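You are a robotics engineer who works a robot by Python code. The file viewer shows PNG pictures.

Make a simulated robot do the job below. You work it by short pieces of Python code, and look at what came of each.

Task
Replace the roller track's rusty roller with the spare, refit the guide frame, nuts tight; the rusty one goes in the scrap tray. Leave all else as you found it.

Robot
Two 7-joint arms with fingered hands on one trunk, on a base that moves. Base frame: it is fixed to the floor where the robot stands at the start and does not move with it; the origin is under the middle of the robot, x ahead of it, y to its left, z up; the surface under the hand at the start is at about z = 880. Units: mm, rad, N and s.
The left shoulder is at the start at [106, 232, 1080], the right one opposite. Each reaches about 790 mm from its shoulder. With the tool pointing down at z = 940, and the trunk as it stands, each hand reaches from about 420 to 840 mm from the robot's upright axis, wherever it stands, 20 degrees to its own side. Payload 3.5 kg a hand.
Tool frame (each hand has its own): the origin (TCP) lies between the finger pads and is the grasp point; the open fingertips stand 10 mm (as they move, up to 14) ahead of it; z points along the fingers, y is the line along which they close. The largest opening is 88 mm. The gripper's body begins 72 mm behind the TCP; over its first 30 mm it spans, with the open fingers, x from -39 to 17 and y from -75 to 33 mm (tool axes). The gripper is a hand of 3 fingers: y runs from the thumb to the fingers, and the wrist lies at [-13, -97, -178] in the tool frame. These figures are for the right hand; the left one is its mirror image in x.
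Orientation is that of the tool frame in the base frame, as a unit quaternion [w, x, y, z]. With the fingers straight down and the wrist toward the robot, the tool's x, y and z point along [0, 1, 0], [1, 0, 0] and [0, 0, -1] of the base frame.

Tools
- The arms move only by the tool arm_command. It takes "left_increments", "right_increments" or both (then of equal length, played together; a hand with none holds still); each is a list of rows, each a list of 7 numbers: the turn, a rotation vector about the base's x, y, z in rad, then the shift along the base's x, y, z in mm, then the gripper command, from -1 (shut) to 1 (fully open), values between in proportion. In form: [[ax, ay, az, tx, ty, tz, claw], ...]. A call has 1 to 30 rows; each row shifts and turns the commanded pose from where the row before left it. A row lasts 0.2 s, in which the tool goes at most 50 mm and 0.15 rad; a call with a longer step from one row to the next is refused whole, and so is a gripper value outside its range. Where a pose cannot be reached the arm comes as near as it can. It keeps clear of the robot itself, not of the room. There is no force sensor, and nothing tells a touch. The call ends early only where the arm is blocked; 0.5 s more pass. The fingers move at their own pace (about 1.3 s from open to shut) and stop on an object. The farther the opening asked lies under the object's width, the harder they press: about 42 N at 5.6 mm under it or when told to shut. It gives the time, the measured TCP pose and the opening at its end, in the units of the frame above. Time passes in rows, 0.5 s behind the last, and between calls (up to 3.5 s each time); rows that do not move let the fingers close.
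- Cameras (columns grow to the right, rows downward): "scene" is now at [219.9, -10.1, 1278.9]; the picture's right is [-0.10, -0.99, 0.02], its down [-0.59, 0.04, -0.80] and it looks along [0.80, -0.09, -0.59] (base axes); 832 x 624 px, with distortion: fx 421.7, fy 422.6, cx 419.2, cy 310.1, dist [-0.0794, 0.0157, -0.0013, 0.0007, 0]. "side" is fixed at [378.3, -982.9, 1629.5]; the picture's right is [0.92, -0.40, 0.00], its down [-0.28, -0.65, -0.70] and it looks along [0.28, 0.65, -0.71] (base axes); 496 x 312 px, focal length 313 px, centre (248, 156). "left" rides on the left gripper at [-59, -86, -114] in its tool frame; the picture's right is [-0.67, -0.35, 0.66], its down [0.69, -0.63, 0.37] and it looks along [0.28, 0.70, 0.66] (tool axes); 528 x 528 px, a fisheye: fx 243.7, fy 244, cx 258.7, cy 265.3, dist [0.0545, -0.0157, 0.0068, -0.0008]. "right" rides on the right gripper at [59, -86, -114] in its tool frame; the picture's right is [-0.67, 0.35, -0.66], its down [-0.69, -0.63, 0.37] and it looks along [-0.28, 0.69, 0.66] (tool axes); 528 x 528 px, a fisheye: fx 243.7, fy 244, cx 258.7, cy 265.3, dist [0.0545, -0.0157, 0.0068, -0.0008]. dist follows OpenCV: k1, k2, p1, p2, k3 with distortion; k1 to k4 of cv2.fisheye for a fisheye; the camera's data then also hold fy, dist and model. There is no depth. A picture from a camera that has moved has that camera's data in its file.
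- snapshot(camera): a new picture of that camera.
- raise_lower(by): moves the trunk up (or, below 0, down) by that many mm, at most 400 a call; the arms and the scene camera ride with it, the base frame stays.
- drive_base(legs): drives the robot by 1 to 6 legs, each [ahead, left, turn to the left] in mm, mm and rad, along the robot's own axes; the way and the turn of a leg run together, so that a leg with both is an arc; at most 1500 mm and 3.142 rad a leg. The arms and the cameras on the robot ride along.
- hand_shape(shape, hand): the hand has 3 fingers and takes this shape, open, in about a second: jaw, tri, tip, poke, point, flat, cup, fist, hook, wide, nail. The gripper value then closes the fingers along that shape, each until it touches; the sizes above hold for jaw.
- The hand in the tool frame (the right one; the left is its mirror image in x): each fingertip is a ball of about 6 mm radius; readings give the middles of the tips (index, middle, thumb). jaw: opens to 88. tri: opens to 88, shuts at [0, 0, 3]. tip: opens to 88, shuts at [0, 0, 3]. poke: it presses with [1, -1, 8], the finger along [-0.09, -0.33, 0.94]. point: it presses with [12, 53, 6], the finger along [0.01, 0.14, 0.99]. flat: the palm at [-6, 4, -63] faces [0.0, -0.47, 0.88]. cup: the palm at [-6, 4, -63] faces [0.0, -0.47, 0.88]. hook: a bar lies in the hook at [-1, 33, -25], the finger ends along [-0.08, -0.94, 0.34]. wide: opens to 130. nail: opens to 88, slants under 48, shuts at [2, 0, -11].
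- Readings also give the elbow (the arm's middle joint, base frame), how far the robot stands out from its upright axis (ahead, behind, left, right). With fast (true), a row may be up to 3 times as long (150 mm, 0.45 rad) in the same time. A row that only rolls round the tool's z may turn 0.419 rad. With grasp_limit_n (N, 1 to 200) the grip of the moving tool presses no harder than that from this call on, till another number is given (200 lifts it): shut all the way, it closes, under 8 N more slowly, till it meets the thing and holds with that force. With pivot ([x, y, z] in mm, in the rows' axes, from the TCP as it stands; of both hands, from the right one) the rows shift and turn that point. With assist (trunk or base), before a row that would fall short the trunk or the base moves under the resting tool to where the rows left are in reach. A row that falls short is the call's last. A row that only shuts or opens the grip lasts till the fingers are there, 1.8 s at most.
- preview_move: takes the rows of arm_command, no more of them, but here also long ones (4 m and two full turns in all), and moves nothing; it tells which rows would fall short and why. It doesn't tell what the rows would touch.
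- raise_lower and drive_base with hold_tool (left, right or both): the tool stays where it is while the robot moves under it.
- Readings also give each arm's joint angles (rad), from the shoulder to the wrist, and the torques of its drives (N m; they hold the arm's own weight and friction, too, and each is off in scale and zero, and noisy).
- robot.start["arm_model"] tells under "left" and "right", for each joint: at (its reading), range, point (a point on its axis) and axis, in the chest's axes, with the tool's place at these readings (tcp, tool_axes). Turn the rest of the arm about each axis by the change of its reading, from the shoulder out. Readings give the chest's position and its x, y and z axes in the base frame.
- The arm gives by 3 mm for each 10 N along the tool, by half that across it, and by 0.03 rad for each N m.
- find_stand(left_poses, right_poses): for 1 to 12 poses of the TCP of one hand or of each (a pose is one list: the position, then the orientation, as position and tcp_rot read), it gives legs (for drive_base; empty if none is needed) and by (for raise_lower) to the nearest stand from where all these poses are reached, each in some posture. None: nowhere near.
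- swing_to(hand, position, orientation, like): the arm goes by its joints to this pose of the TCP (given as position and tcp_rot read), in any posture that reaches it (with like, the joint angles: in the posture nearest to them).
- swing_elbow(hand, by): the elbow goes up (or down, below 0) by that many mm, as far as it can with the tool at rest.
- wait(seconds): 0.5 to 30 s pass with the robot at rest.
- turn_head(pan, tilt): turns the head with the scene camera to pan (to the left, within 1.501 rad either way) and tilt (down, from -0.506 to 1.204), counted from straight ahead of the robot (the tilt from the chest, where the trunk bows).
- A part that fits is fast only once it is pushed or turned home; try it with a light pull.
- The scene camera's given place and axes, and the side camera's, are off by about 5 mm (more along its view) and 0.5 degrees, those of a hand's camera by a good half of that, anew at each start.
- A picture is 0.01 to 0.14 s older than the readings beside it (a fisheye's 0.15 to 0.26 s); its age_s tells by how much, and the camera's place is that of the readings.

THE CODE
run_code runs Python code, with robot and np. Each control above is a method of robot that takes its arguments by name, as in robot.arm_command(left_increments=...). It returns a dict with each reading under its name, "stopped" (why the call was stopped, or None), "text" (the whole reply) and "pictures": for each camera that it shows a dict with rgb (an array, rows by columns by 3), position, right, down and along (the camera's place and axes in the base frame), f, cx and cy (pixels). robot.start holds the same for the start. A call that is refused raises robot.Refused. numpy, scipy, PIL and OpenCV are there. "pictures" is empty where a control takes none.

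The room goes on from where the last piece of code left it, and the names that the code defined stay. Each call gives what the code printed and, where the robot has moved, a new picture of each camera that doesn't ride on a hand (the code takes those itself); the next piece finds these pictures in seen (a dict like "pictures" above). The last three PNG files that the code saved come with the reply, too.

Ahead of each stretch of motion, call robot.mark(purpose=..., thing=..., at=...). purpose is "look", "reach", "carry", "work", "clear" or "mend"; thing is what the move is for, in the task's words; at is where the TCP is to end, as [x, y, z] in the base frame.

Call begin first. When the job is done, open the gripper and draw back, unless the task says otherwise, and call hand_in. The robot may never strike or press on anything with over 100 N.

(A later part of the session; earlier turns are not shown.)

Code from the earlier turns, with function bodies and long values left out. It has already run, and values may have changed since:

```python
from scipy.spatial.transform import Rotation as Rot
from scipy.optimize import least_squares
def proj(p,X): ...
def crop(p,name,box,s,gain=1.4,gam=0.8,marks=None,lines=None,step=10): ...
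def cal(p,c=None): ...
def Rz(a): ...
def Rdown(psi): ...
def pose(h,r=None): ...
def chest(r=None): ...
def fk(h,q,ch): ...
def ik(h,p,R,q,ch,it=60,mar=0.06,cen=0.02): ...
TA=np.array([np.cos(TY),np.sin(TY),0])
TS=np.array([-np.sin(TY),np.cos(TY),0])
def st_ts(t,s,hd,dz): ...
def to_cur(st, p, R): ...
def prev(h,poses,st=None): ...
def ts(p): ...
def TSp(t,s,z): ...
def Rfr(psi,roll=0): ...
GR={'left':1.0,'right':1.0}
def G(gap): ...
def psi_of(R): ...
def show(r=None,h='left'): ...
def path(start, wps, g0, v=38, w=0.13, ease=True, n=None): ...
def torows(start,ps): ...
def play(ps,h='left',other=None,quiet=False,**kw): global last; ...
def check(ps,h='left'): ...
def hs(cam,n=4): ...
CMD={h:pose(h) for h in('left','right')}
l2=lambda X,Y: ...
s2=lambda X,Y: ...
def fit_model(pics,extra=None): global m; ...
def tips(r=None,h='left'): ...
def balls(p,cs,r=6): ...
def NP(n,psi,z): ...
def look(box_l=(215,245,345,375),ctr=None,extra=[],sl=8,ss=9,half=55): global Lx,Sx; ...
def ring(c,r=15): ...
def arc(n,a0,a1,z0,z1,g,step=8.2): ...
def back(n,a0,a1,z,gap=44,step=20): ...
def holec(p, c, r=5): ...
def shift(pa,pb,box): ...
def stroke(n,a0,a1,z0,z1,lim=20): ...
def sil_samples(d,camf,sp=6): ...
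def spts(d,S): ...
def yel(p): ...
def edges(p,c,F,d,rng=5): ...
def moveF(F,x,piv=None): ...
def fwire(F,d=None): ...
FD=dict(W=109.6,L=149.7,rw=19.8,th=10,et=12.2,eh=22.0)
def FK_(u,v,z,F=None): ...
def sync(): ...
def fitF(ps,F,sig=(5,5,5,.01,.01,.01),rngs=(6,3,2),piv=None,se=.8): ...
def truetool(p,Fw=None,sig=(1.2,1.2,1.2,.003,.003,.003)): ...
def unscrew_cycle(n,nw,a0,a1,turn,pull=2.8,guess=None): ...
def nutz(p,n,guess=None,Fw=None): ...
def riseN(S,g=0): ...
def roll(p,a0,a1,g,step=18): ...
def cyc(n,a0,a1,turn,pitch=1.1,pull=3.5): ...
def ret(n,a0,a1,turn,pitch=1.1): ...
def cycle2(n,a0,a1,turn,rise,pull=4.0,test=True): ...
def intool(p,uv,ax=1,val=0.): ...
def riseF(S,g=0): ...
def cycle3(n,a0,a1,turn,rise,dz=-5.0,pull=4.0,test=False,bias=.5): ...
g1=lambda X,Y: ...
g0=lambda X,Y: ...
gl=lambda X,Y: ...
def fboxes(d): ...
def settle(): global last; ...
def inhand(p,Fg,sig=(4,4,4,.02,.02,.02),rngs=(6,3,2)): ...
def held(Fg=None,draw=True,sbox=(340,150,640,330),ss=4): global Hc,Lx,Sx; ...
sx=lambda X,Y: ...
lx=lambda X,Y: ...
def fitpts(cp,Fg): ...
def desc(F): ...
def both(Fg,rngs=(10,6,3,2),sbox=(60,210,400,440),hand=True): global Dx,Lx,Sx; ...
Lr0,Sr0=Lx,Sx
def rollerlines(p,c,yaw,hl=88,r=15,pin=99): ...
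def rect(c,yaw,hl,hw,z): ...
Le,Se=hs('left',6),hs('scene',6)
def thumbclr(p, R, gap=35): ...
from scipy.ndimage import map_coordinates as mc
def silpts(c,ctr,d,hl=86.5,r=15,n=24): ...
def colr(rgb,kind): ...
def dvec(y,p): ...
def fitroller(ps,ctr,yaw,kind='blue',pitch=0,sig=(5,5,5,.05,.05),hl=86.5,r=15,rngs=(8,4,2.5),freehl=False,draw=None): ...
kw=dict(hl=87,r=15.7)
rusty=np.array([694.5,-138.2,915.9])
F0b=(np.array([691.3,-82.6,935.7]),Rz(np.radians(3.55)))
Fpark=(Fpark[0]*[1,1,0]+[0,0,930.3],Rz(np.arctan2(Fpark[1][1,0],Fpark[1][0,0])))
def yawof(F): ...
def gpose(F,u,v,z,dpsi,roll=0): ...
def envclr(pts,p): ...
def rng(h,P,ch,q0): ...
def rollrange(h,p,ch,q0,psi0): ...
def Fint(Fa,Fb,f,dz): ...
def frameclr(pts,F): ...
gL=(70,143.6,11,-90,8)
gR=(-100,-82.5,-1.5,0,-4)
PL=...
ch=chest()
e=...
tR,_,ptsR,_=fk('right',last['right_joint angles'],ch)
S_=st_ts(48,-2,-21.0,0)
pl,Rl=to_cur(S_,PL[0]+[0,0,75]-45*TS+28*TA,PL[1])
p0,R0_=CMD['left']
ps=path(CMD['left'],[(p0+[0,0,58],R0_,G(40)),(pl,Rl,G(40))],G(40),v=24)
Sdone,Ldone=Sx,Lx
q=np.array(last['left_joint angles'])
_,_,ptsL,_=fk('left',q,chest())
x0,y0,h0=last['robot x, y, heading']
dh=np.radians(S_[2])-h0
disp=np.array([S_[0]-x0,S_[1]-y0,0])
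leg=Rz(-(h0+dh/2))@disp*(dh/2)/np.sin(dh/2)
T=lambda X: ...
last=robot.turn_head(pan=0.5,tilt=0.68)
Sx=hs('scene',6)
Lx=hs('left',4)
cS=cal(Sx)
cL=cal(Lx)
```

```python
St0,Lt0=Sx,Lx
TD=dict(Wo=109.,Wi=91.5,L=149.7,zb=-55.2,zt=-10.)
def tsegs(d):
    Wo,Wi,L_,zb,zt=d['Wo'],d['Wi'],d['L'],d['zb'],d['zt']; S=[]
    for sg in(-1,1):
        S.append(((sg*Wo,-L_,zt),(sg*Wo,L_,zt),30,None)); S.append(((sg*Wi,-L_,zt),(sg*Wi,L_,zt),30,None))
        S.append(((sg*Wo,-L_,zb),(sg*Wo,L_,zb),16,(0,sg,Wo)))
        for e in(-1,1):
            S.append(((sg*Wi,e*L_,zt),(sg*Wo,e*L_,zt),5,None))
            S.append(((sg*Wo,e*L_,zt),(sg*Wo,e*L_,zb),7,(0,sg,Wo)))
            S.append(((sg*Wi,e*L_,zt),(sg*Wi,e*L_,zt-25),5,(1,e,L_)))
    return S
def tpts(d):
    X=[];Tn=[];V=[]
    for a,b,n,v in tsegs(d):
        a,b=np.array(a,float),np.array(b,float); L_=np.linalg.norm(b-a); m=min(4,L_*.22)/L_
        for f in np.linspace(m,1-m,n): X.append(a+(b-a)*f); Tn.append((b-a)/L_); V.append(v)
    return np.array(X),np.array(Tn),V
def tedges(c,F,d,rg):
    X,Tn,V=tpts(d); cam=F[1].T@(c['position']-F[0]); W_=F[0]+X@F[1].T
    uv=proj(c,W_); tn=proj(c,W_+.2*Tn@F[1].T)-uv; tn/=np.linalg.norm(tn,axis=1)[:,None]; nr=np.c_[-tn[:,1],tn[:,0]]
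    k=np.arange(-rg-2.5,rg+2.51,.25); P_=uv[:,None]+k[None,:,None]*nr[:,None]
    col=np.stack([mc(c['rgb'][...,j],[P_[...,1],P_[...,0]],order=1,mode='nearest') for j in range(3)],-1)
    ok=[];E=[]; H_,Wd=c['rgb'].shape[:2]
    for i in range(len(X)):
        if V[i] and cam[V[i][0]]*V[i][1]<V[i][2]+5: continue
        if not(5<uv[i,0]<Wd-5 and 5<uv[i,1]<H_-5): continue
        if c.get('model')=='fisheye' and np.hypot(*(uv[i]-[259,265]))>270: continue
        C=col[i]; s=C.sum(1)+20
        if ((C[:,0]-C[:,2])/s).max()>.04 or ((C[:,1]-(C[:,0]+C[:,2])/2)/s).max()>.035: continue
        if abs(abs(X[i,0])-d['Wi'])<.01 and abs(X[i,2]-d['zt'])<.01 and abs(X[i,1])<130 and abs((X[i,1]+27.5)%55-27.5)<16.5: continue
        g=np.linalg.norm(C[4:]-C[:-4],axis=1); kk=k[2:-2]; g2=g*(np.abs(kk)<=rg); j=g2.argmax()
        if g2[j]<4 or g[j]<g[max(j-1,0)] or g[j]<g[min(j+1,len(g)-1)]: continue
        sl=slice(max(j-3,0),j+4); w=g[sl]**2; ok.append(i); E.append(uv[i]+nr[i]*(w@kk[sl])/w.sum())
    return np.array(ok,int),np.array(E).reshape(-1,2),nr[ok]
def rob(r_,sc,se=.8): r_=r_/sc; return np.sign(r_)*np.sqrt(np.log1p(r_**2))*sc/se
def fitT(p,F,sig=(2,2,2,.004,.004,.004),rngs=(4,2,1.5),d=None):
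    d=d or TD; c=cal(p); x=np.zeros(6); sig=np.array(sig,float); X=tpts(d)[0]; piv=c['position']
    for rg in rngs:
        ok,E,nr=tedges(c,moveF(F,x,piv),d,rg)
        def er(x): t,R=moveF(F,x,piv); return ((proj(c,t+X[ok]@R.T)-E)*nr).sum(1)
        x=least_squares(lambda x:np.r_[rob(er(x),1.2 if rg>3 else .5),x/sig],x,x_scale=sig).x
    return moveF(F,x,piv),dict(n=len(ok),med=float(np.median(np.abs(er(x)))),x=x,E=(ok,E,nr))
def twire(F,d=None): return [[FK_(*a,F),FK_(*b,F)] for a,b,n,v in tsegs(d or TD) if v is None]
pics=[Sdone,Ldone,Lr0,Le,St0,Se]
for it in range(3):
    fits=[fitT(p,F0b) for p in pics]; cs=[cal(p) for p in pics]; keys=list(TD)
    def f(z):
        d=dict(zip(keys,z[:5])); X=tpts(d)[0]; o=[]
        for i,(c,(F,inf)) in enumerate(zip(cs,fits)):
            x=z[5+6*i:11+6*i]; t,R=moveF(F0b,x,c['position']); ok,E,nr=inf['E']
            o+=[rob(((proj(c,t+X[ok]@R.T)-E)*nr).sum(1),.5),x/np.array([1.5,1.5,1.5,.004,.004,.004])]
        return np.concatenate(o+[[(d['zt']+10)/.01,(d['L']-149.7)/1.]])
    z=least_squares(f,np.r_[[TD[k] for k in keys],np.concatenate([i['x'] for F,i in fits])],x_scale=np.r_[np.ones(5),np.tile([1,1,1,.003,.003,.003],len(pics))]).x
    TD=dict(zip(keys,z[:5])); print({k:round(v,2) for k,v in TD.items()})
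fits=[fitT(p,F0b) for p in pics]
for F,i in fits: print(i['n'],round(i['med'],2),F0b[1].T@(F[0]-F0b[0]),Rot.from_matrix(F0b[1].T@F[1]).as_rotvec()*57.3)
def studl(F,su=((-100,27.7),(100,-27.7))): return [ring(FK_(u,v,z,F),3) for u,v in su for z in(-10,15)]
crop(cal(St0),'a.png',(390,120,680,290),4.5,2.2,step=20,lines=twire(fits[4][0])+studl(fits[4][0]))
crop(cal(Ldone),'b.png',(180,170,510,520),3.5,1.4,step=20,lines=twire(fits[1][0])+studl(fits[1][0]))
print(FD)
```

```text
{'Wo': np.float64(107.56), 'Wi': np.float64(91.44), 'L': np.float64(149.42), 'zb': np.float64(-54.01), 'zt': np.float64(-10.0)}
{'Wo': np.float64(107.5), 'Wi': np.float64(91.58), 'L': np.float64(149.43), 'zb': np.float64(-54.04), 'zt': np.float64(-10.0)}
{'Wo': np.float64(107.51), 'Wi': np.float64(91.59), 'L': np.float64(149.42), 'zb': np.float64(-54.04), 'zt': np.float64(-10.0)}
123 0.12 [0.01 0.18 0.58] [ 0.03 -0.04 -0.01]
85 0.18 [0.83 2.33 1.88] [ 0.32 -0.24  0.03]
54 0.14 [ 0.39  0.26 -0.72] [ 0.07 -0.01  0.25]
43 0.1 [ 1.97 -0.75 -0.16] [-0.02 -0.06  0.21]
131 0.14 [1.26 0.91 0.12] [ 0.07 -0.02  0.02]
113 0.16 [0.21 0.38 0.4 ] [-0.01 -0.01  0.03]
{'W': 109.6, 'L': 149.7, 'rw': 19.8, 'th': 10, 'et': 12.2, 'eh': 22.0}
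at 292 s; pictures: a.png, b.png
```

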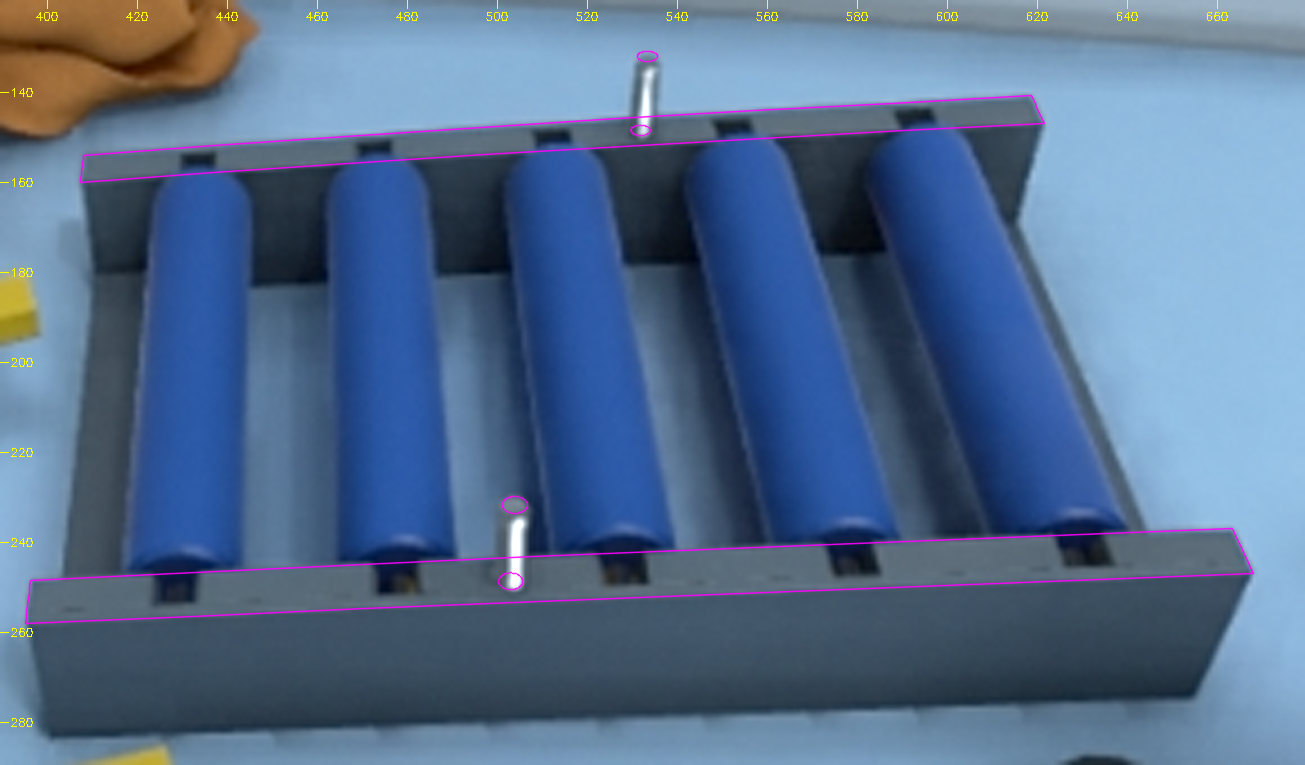

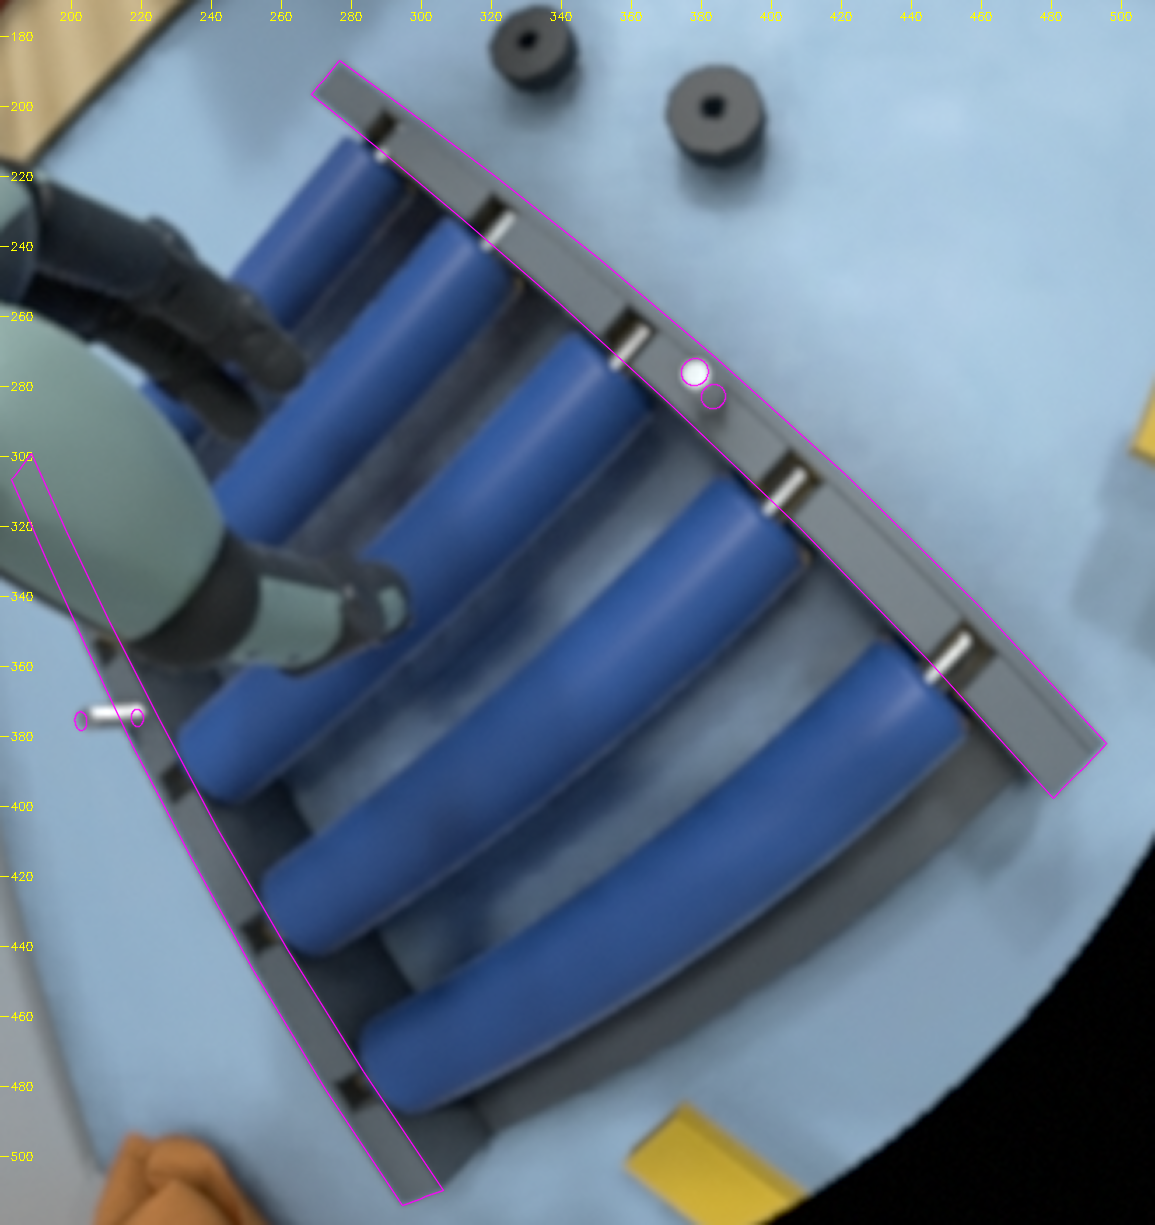

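```python
Fp,i=fitF([St0,Lt0],Fpark,sig=(3,3,1,.003,.003,.02),rngs=(5,3,2)); desc(Fp); Fpark=(Fp[0],Rz(np.radians(yawof(Fp))))
gL=(70,143.6,11.5,-90,6); gR=(-99.7,-81.6,-1.5,0,-3)
PL=gpose(Fpark,*gL); PR=gpose(Fpark,*gR)
GR['right']=1.0
def play2(psL,psR,quiet=False,**kw):
    global last
    assert len(psL)==len(psR)
    for i in range(0,len(psL),30):
        a,b=psL[i:i+30],psR[i:i+30]
        last=robot.arm_command(left_increments=torows(CMD['left'],a),right_increments=torows(CMD['right'],b),**kw)
        CMD['left']=a[-1][:2]; CMD['right']=b[-1][:2]; GR['left']=a[-1][2]; GR['right']=b[-1][2]
        if last['stopped']: print('STOPPED',last['stopped']); break
    if not quiet: show(h='left'); show(h='right')
def check2(psL,psR):
    o=robot.preview_move(left_increments=torows(CMD['left'],psL)[:30],right_increments=torows(CMD['right'],psR)[:30]); return {k:v for k,v in o.items() if 'short' in k}
psR=path(CMD['right'],[(TSp(445,-140,1170),Rfr(-6,-1),G(60)),(PR[0]+[0,-25,95],PR[1],G(40)),(PR[0]+[0,0,50],PR[1],G(40))],1.0,v=36)
n=len(psR)
psL=[(CMD['left'][0],CMD['left'][1],G(40))]*(n-9)+path(CMD['left'],[(PL[0]+[0,0,45],PL[1],G(34))],G(40),n=9)
print(n,check2(psL,psR))
q=np.array(last['right_joint angles']); ch=chest()
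for p,R,g in psR[::3]:
    q,e,pts=ik('right',p,R,q,ch); print(ts(p),ts(pts[3]),np.round(envclr(pts,p)),round(e))
```

```text
yaw 18.32683821039791 normal [-0. -0.  1.]
NL [360. 368. 920.]
NR [503. 105. 919.]
FL [553. 473. 921.]
FR [696. 210. 920.]
COM [501. 339. 930.]
19 {}
[ 408. -333. 1221.] [ 141. -505. 1248.] [809. 293. 122.] 0
[ 425. -243. 1197.] [ 190. -479. 1267.] [809. 292.  95.] 0
[ 444. -145. 1171.] [ 250. -428. 1284.] [723. 291. 110.] 0
[ 457.  -54. 1126.] [ 304. -369. 1281.] [641. 251. 170.] 0
[ 469.   36. 1079.] [ 339. -295. 1272.] [559. 204. 185.] 0
[ 481.  127. 1033.] [ 357. -214. 1249.] [476. 156. 175.] 0
[479. 170. 978.] [ 361. -168. 1225.] [435. 102. 174.] 0
at 292 s; pictures: scene, side
```

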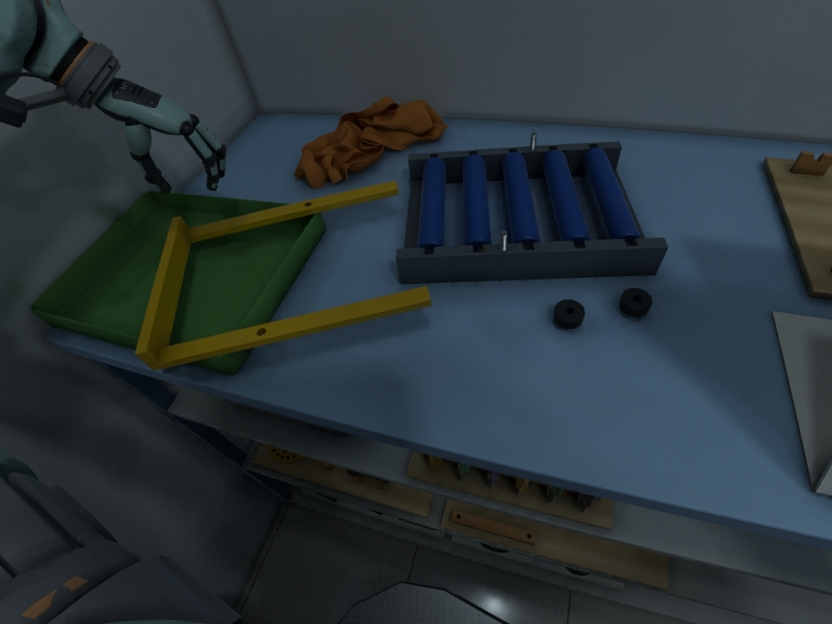

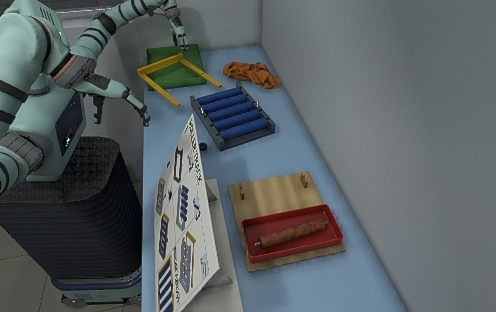

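```python
robot.mark(purpose='reach',thing='guide frame',at=[float(x) for x in PR[0]])
play2(psL+[psL[-1]],psR+[psR[-1]])
def allpics(n=4):
    global Sx,Lx,Rx,cS,cL,cRr
    Sx=hs('scene',n+1); Lx=hs('left',n); Rx=hs('right',n); cS,cL,cRr=cal(Sx),cal(Lx),cal(Rx)
def armclr():
    ch=chest()
    for h in('left','right'):
        t_,_,pts,_=fk(h,last[h+'_joint angles'],ch); print(h,'elbow',ts(pts[3]),'wall,bench,card',np.round(envclr(pts,t_)))
allpics(); armclr()
crop(cS,'a.png',(0,0,832,624),1.6,1.8,step=50,lines=fwire(Fpark)); crop(cL,'b.png',(0,0,528,528),2,1.3,step=50,lines=fwire(Fpark)); crop(cRr,'c.png',(0,0,528,528),2,1.3,step=50,lines=fwire(Fpark)+twire(F0b))
```

```text
t 296.9 left p [591.5 348.6 985. ] psi -71.6 dp [-0.39 -0.51 -1.4 ] dr [-0.3  -0.09  0.11] gap 34.3 stop None
   tips [[-5.1, 22.9, 3.3], [9.2, 23.0, 3.5], [0.6, -23.0, 1.9]] q [-0.173, 1.482, 0.862, 1.571, 2.655, -2.079, -0.157] elb [316.1, 467.1, 1052.9] tq [3.99, 11.76, 5.87, 0.21, 0.19, 0.49, -0.03] chest [89.2, -26.1, 1068.6]
t 296.9 right p [501.5  80.7 978.7] psi 18.4 dp [-0.11 -1.27  0.3 ] dr [-0.23 -0.07  0.06] gap 40.1 stop None
   tips [[4.8, 26.2, 3.1], [-8.5, 26.1, 3.5], [-0.6, -25.3, 2.3]] q [2.222, 0.157, -1.342, 1.555, -2.328, 1.435, -2.231] elb [345.6, -249.7, 1179.8] tq [12.45, 5.59, 4.72, -2.43, -0.29, -0.29, 0.11] chest [89.2, -26.1, 1068.6]
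left elbow [ 230.  517. 1053.] wall,bench,card [ 21. 101. 504.]
right elbow [ 383. -178. 1181.] wall,bench,card [435. 106. 132.]
at 297 s; pictures: scene, side, a.png, b.png, c.png
```

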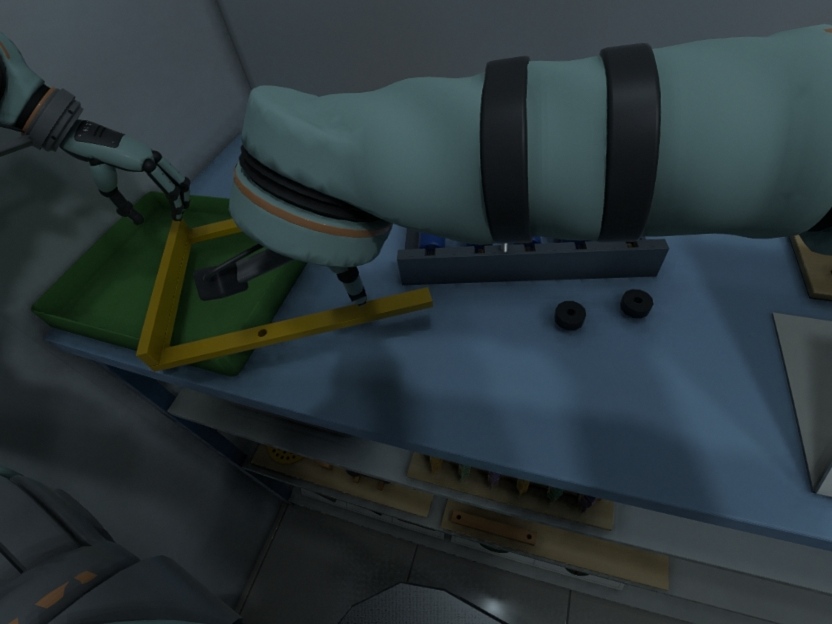

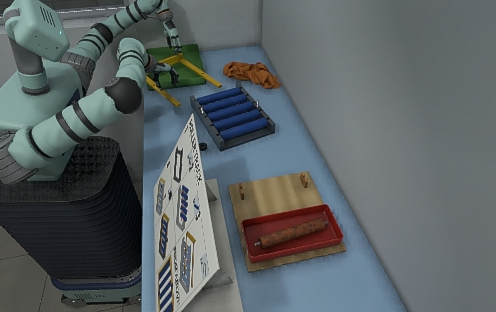

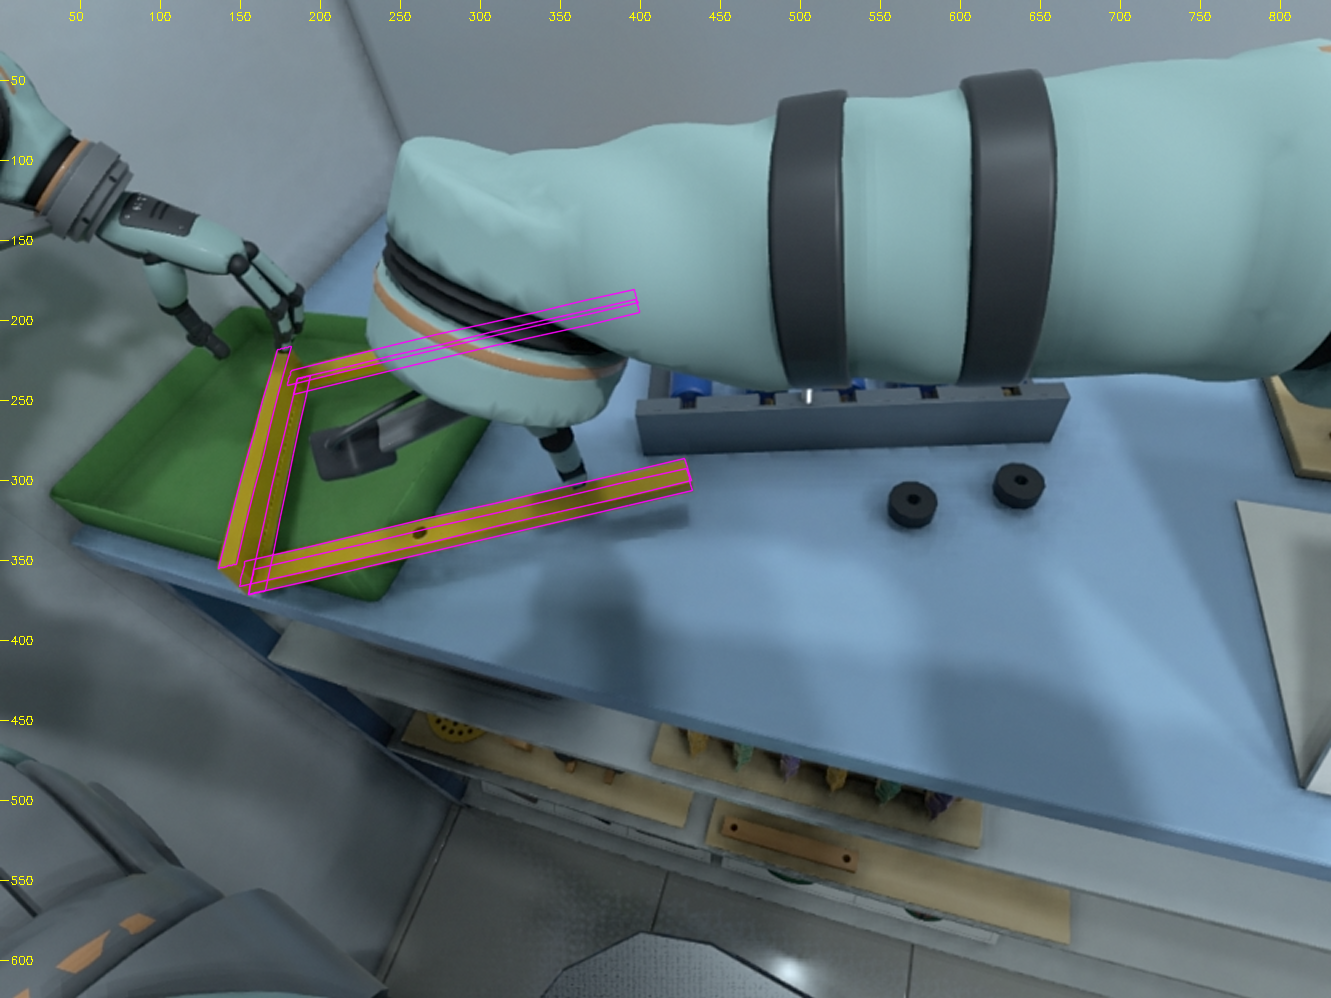

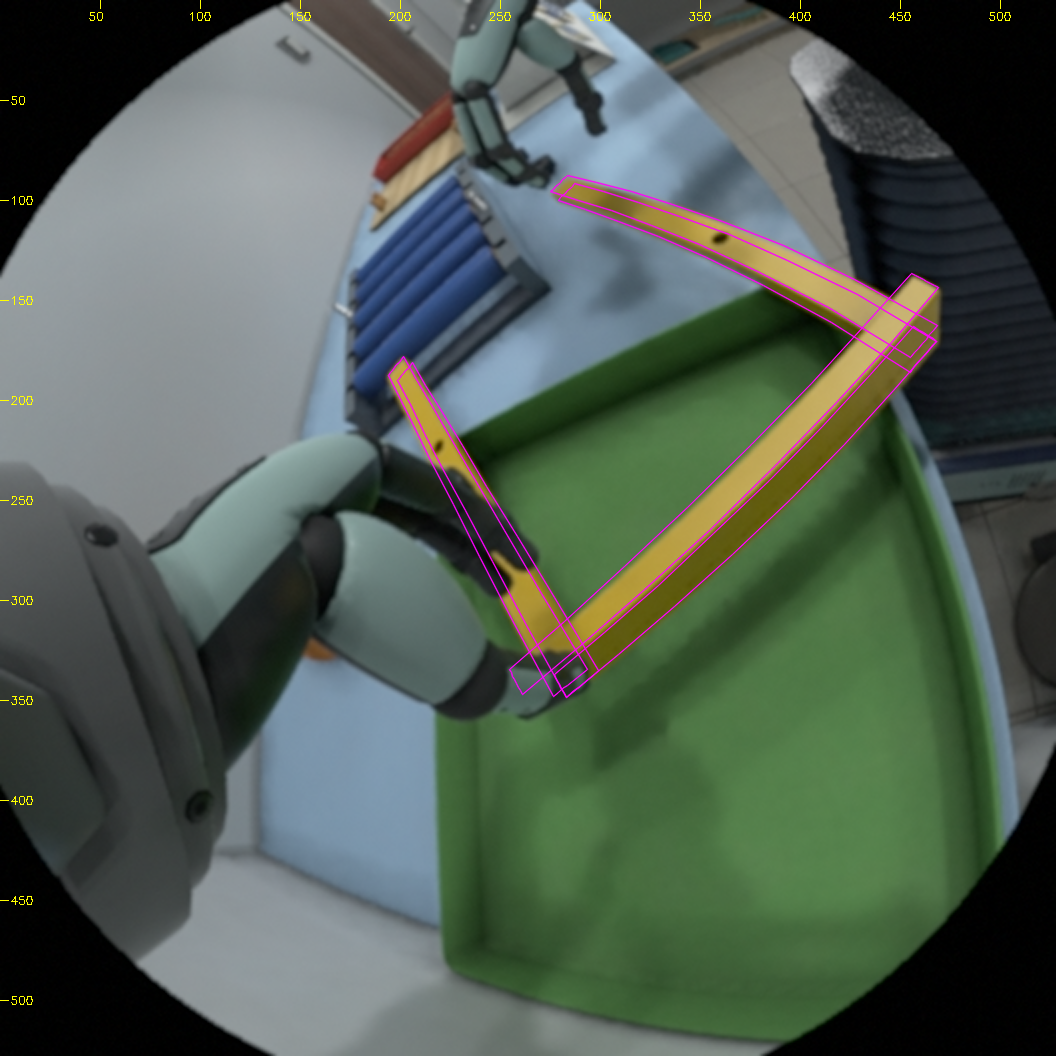

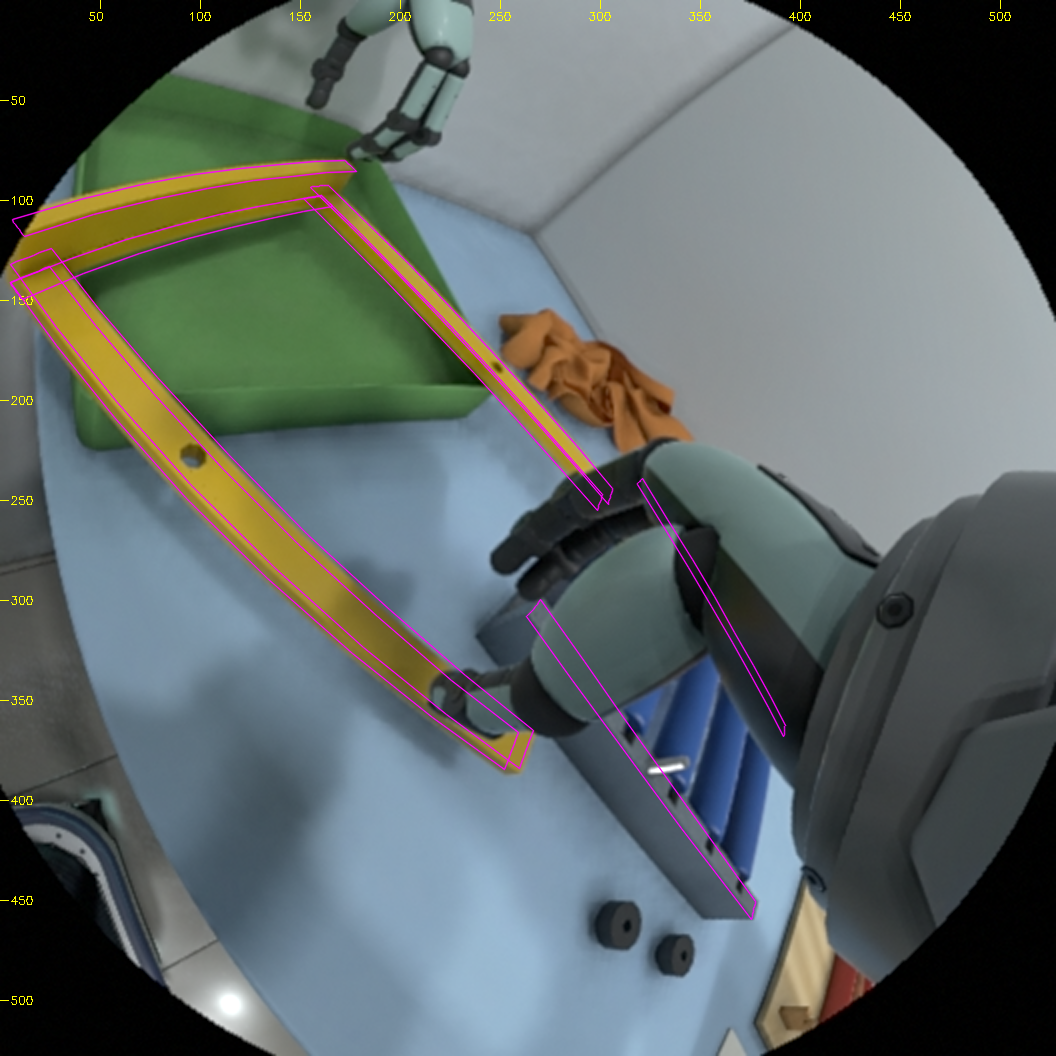

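```python
for p,h in((Lx,'left'),(Rx,'right')):
    t_,R_,i=truetool(p,Fpark,sig=(2,2,2,.005,.005,.005)); print(h,'true in frame',Fpark[1].T@(t_-Fpark[0]),'read',Fpark[1].T@(pose(h)[0]-Fpark[0]),Rot.from_matrix(R_@pose(h)[1].T).as_rotvec()*57.3,i['n'],round(i['med'],2))
crop(cRr,'a.png',(190,240,310,380),8,1.6,step=10,lines=balls(cRr,tips(h='right')))
crop(cL,'b.png',(210,20,330,120),9,1.6,step=10,lines=balls(cL,tips(h='right')))
crop(cRr,'c.png',(130,10,250,110),9,1.6,step=10,lines=balls(cRr,tips(h='left')))
Rpre,Lpre=Rx,Lx
```

```text
left true in frame [ 69.81 141.76  54.78] read [ 69.47 143.24  55.1 ] [-0.01  0.36 -0.18] [187] 0.38
right true in frame [-97.65 -83.15  46.4 ] read [-100.2   -82.77   48.8 ] [ 0.09 -0.03  0.17] [158] 0.15
at 297 s; pictures: a.png, b.png, c.png
```

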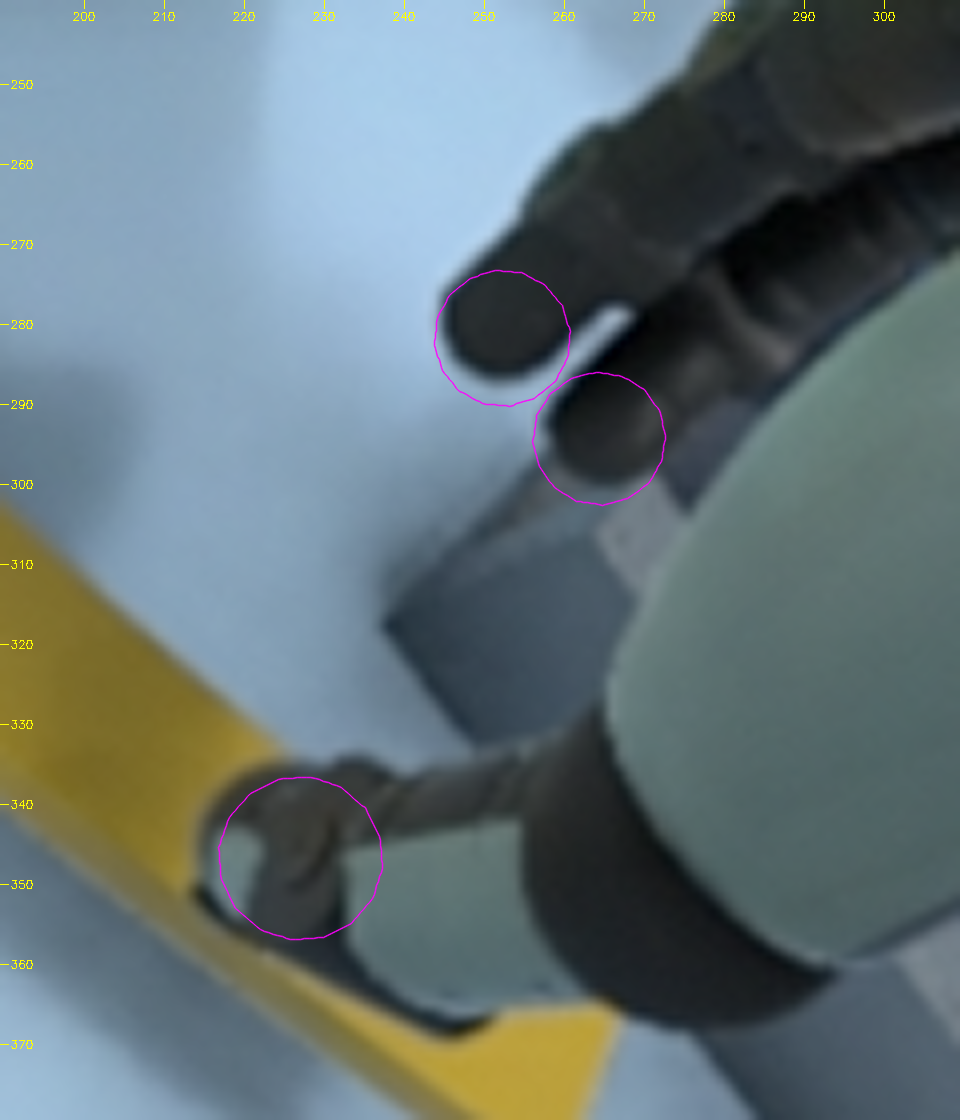

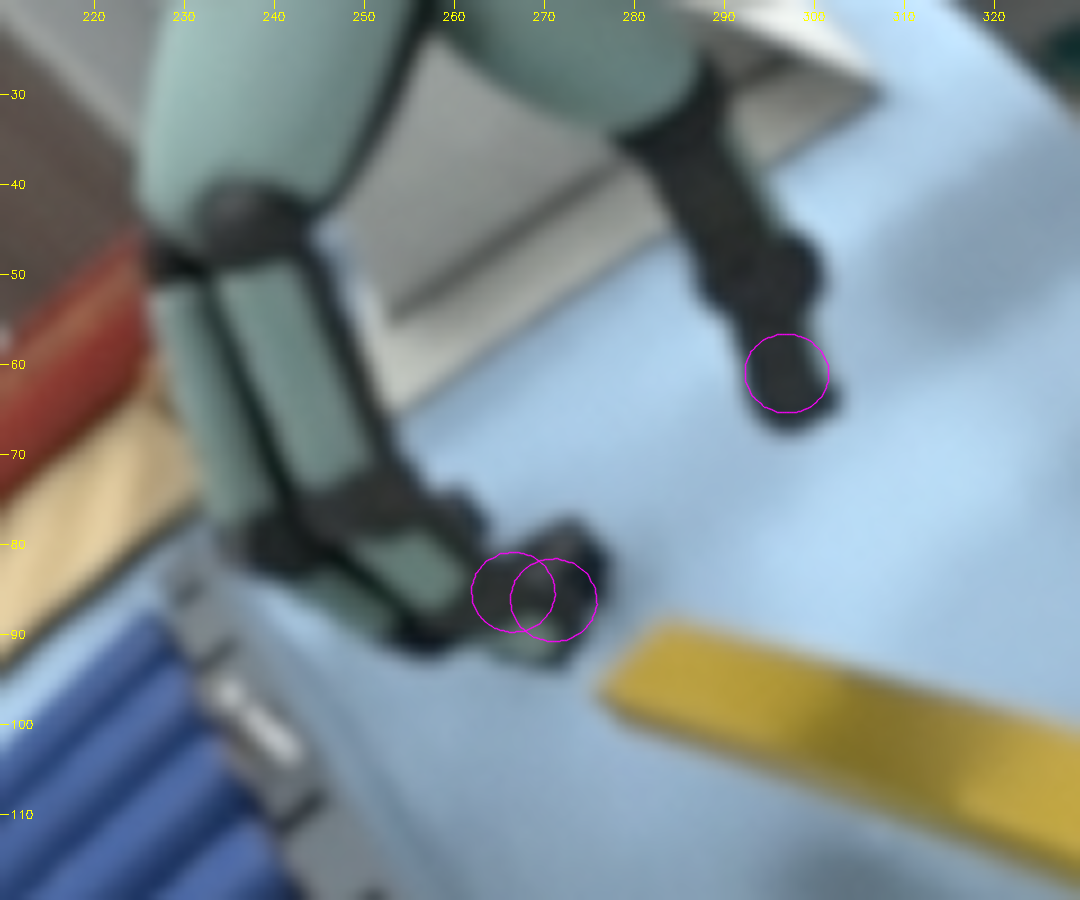

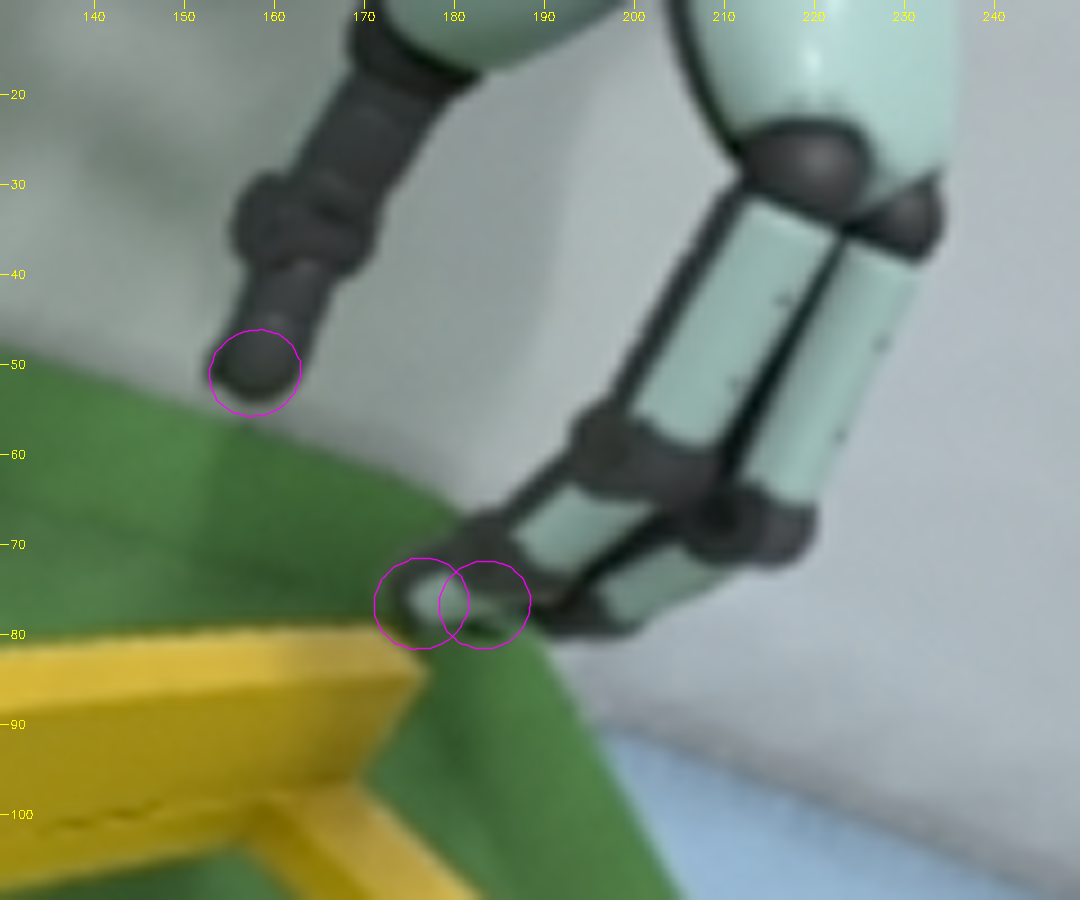

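```python
Rf=Fpark[1]
tL=CMD['left'][0]+Rf@[0,1.3,-43.3]; tR=CMD['right'][0]+Rf@[-1.8,1.5,-47.2]
psL=path(CMD['left'],[(tL,CMD['left'][1],G(30))],G(34),n=6); psR=path(CMD['right'],[(tR,CMD['right'][1],G(36))],G(40),n=6)
print(check2(psL,psR))
play2(psL+[psL[-1]]*2,psR+[psR[-1]]*2); allpics(); armclr()
def truetips(p,F):
    h=p['cam']; t_,R_,i=truetool(p,F,sig=(2,2,2,.005,.005,.005)); print(h,'true',F[1].T@(t_-F[0]),'tips',[(F[1].T@(t_+R_@x-F[0])).round(1) for x in np.array(last[h+'_fingertips'])],i['n'],round(i['med'],2)); return t_,R_
truetips(Lx,Fpark); truetips(Rx,Fpark)
crop(cS,'a.png',(60,150,460,400),3,2.0,step=50); crop(cL,'b.png',(100,0,528,428),2.4,1.3,step=50); crop(cRr,'c.png',(0,0,428,428),2.4,1.3,step=50)
```

```text
{}
t 298.6 left p [592.  351.3 942.2] psi -71.6 dp [ 0.52  0.96 -0.9 ] dr [-0.3  -0.09  0.11] gap 30.0 stop None
   tips [[-5.4, 21.1, 2.9], [10.3, 21.5, 3.1], [-0.2, -22.2, 3.0]] q [-0.148, 1.391, 0.789, 1.613, 2.546, -2.019, -0.225] elb [310.8, 465.0, 1024.6] tq [2.9, 11.6, 6.56, 0.69, 0.24, 0.47, 0.03] chest [89.1, -26.0, 1068.8]
t 298.6 right p [499.9  82.1 930.9] psi 18.5 dp [ 0.47 -0.73 -0.3 ] dr [-0.23 -0.08  0.15] gap 36.9 stop None
   tips [[4.8, 23.3, 3.0], [-8.5, 24.6, 2.4], [0.5, -24.8, 2.3]] q [2.138, 0.117, -1.401, 1.578, -2.429, 1.407, -2.155] elb [351.7, -243.2, 1151.4] tq [13.05, 4.93, 4.78, -1.81, -0.25, -0.23, 0.05] chest [89.1, -26.0, 1068.8]
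left elbow [ 223.  516. 1025.] wall,bench,card [ 21.  65. 503.]
right elbow [ 391. -175. 1152.] wall,bench,card [435.  58. 114.]
left true [ 72.45 145.57  12.26] tips [array([ 67. , 124.9,   7.2]), array([ 82.7, 124.5,   6.9]), array([ 72.3, 168. ,  11.5])] [178] 0.3
right true [-98.39 -82.03   0.47] tips [array([-75. , -77.1,  -1.3]), array([-73.7, -90.4,  -0.6]), array([-123. ,  -81.7,   -3.1])] [136] 0.18
at 299 s; pictures: scene, side, a.png, b.png, c.png
```

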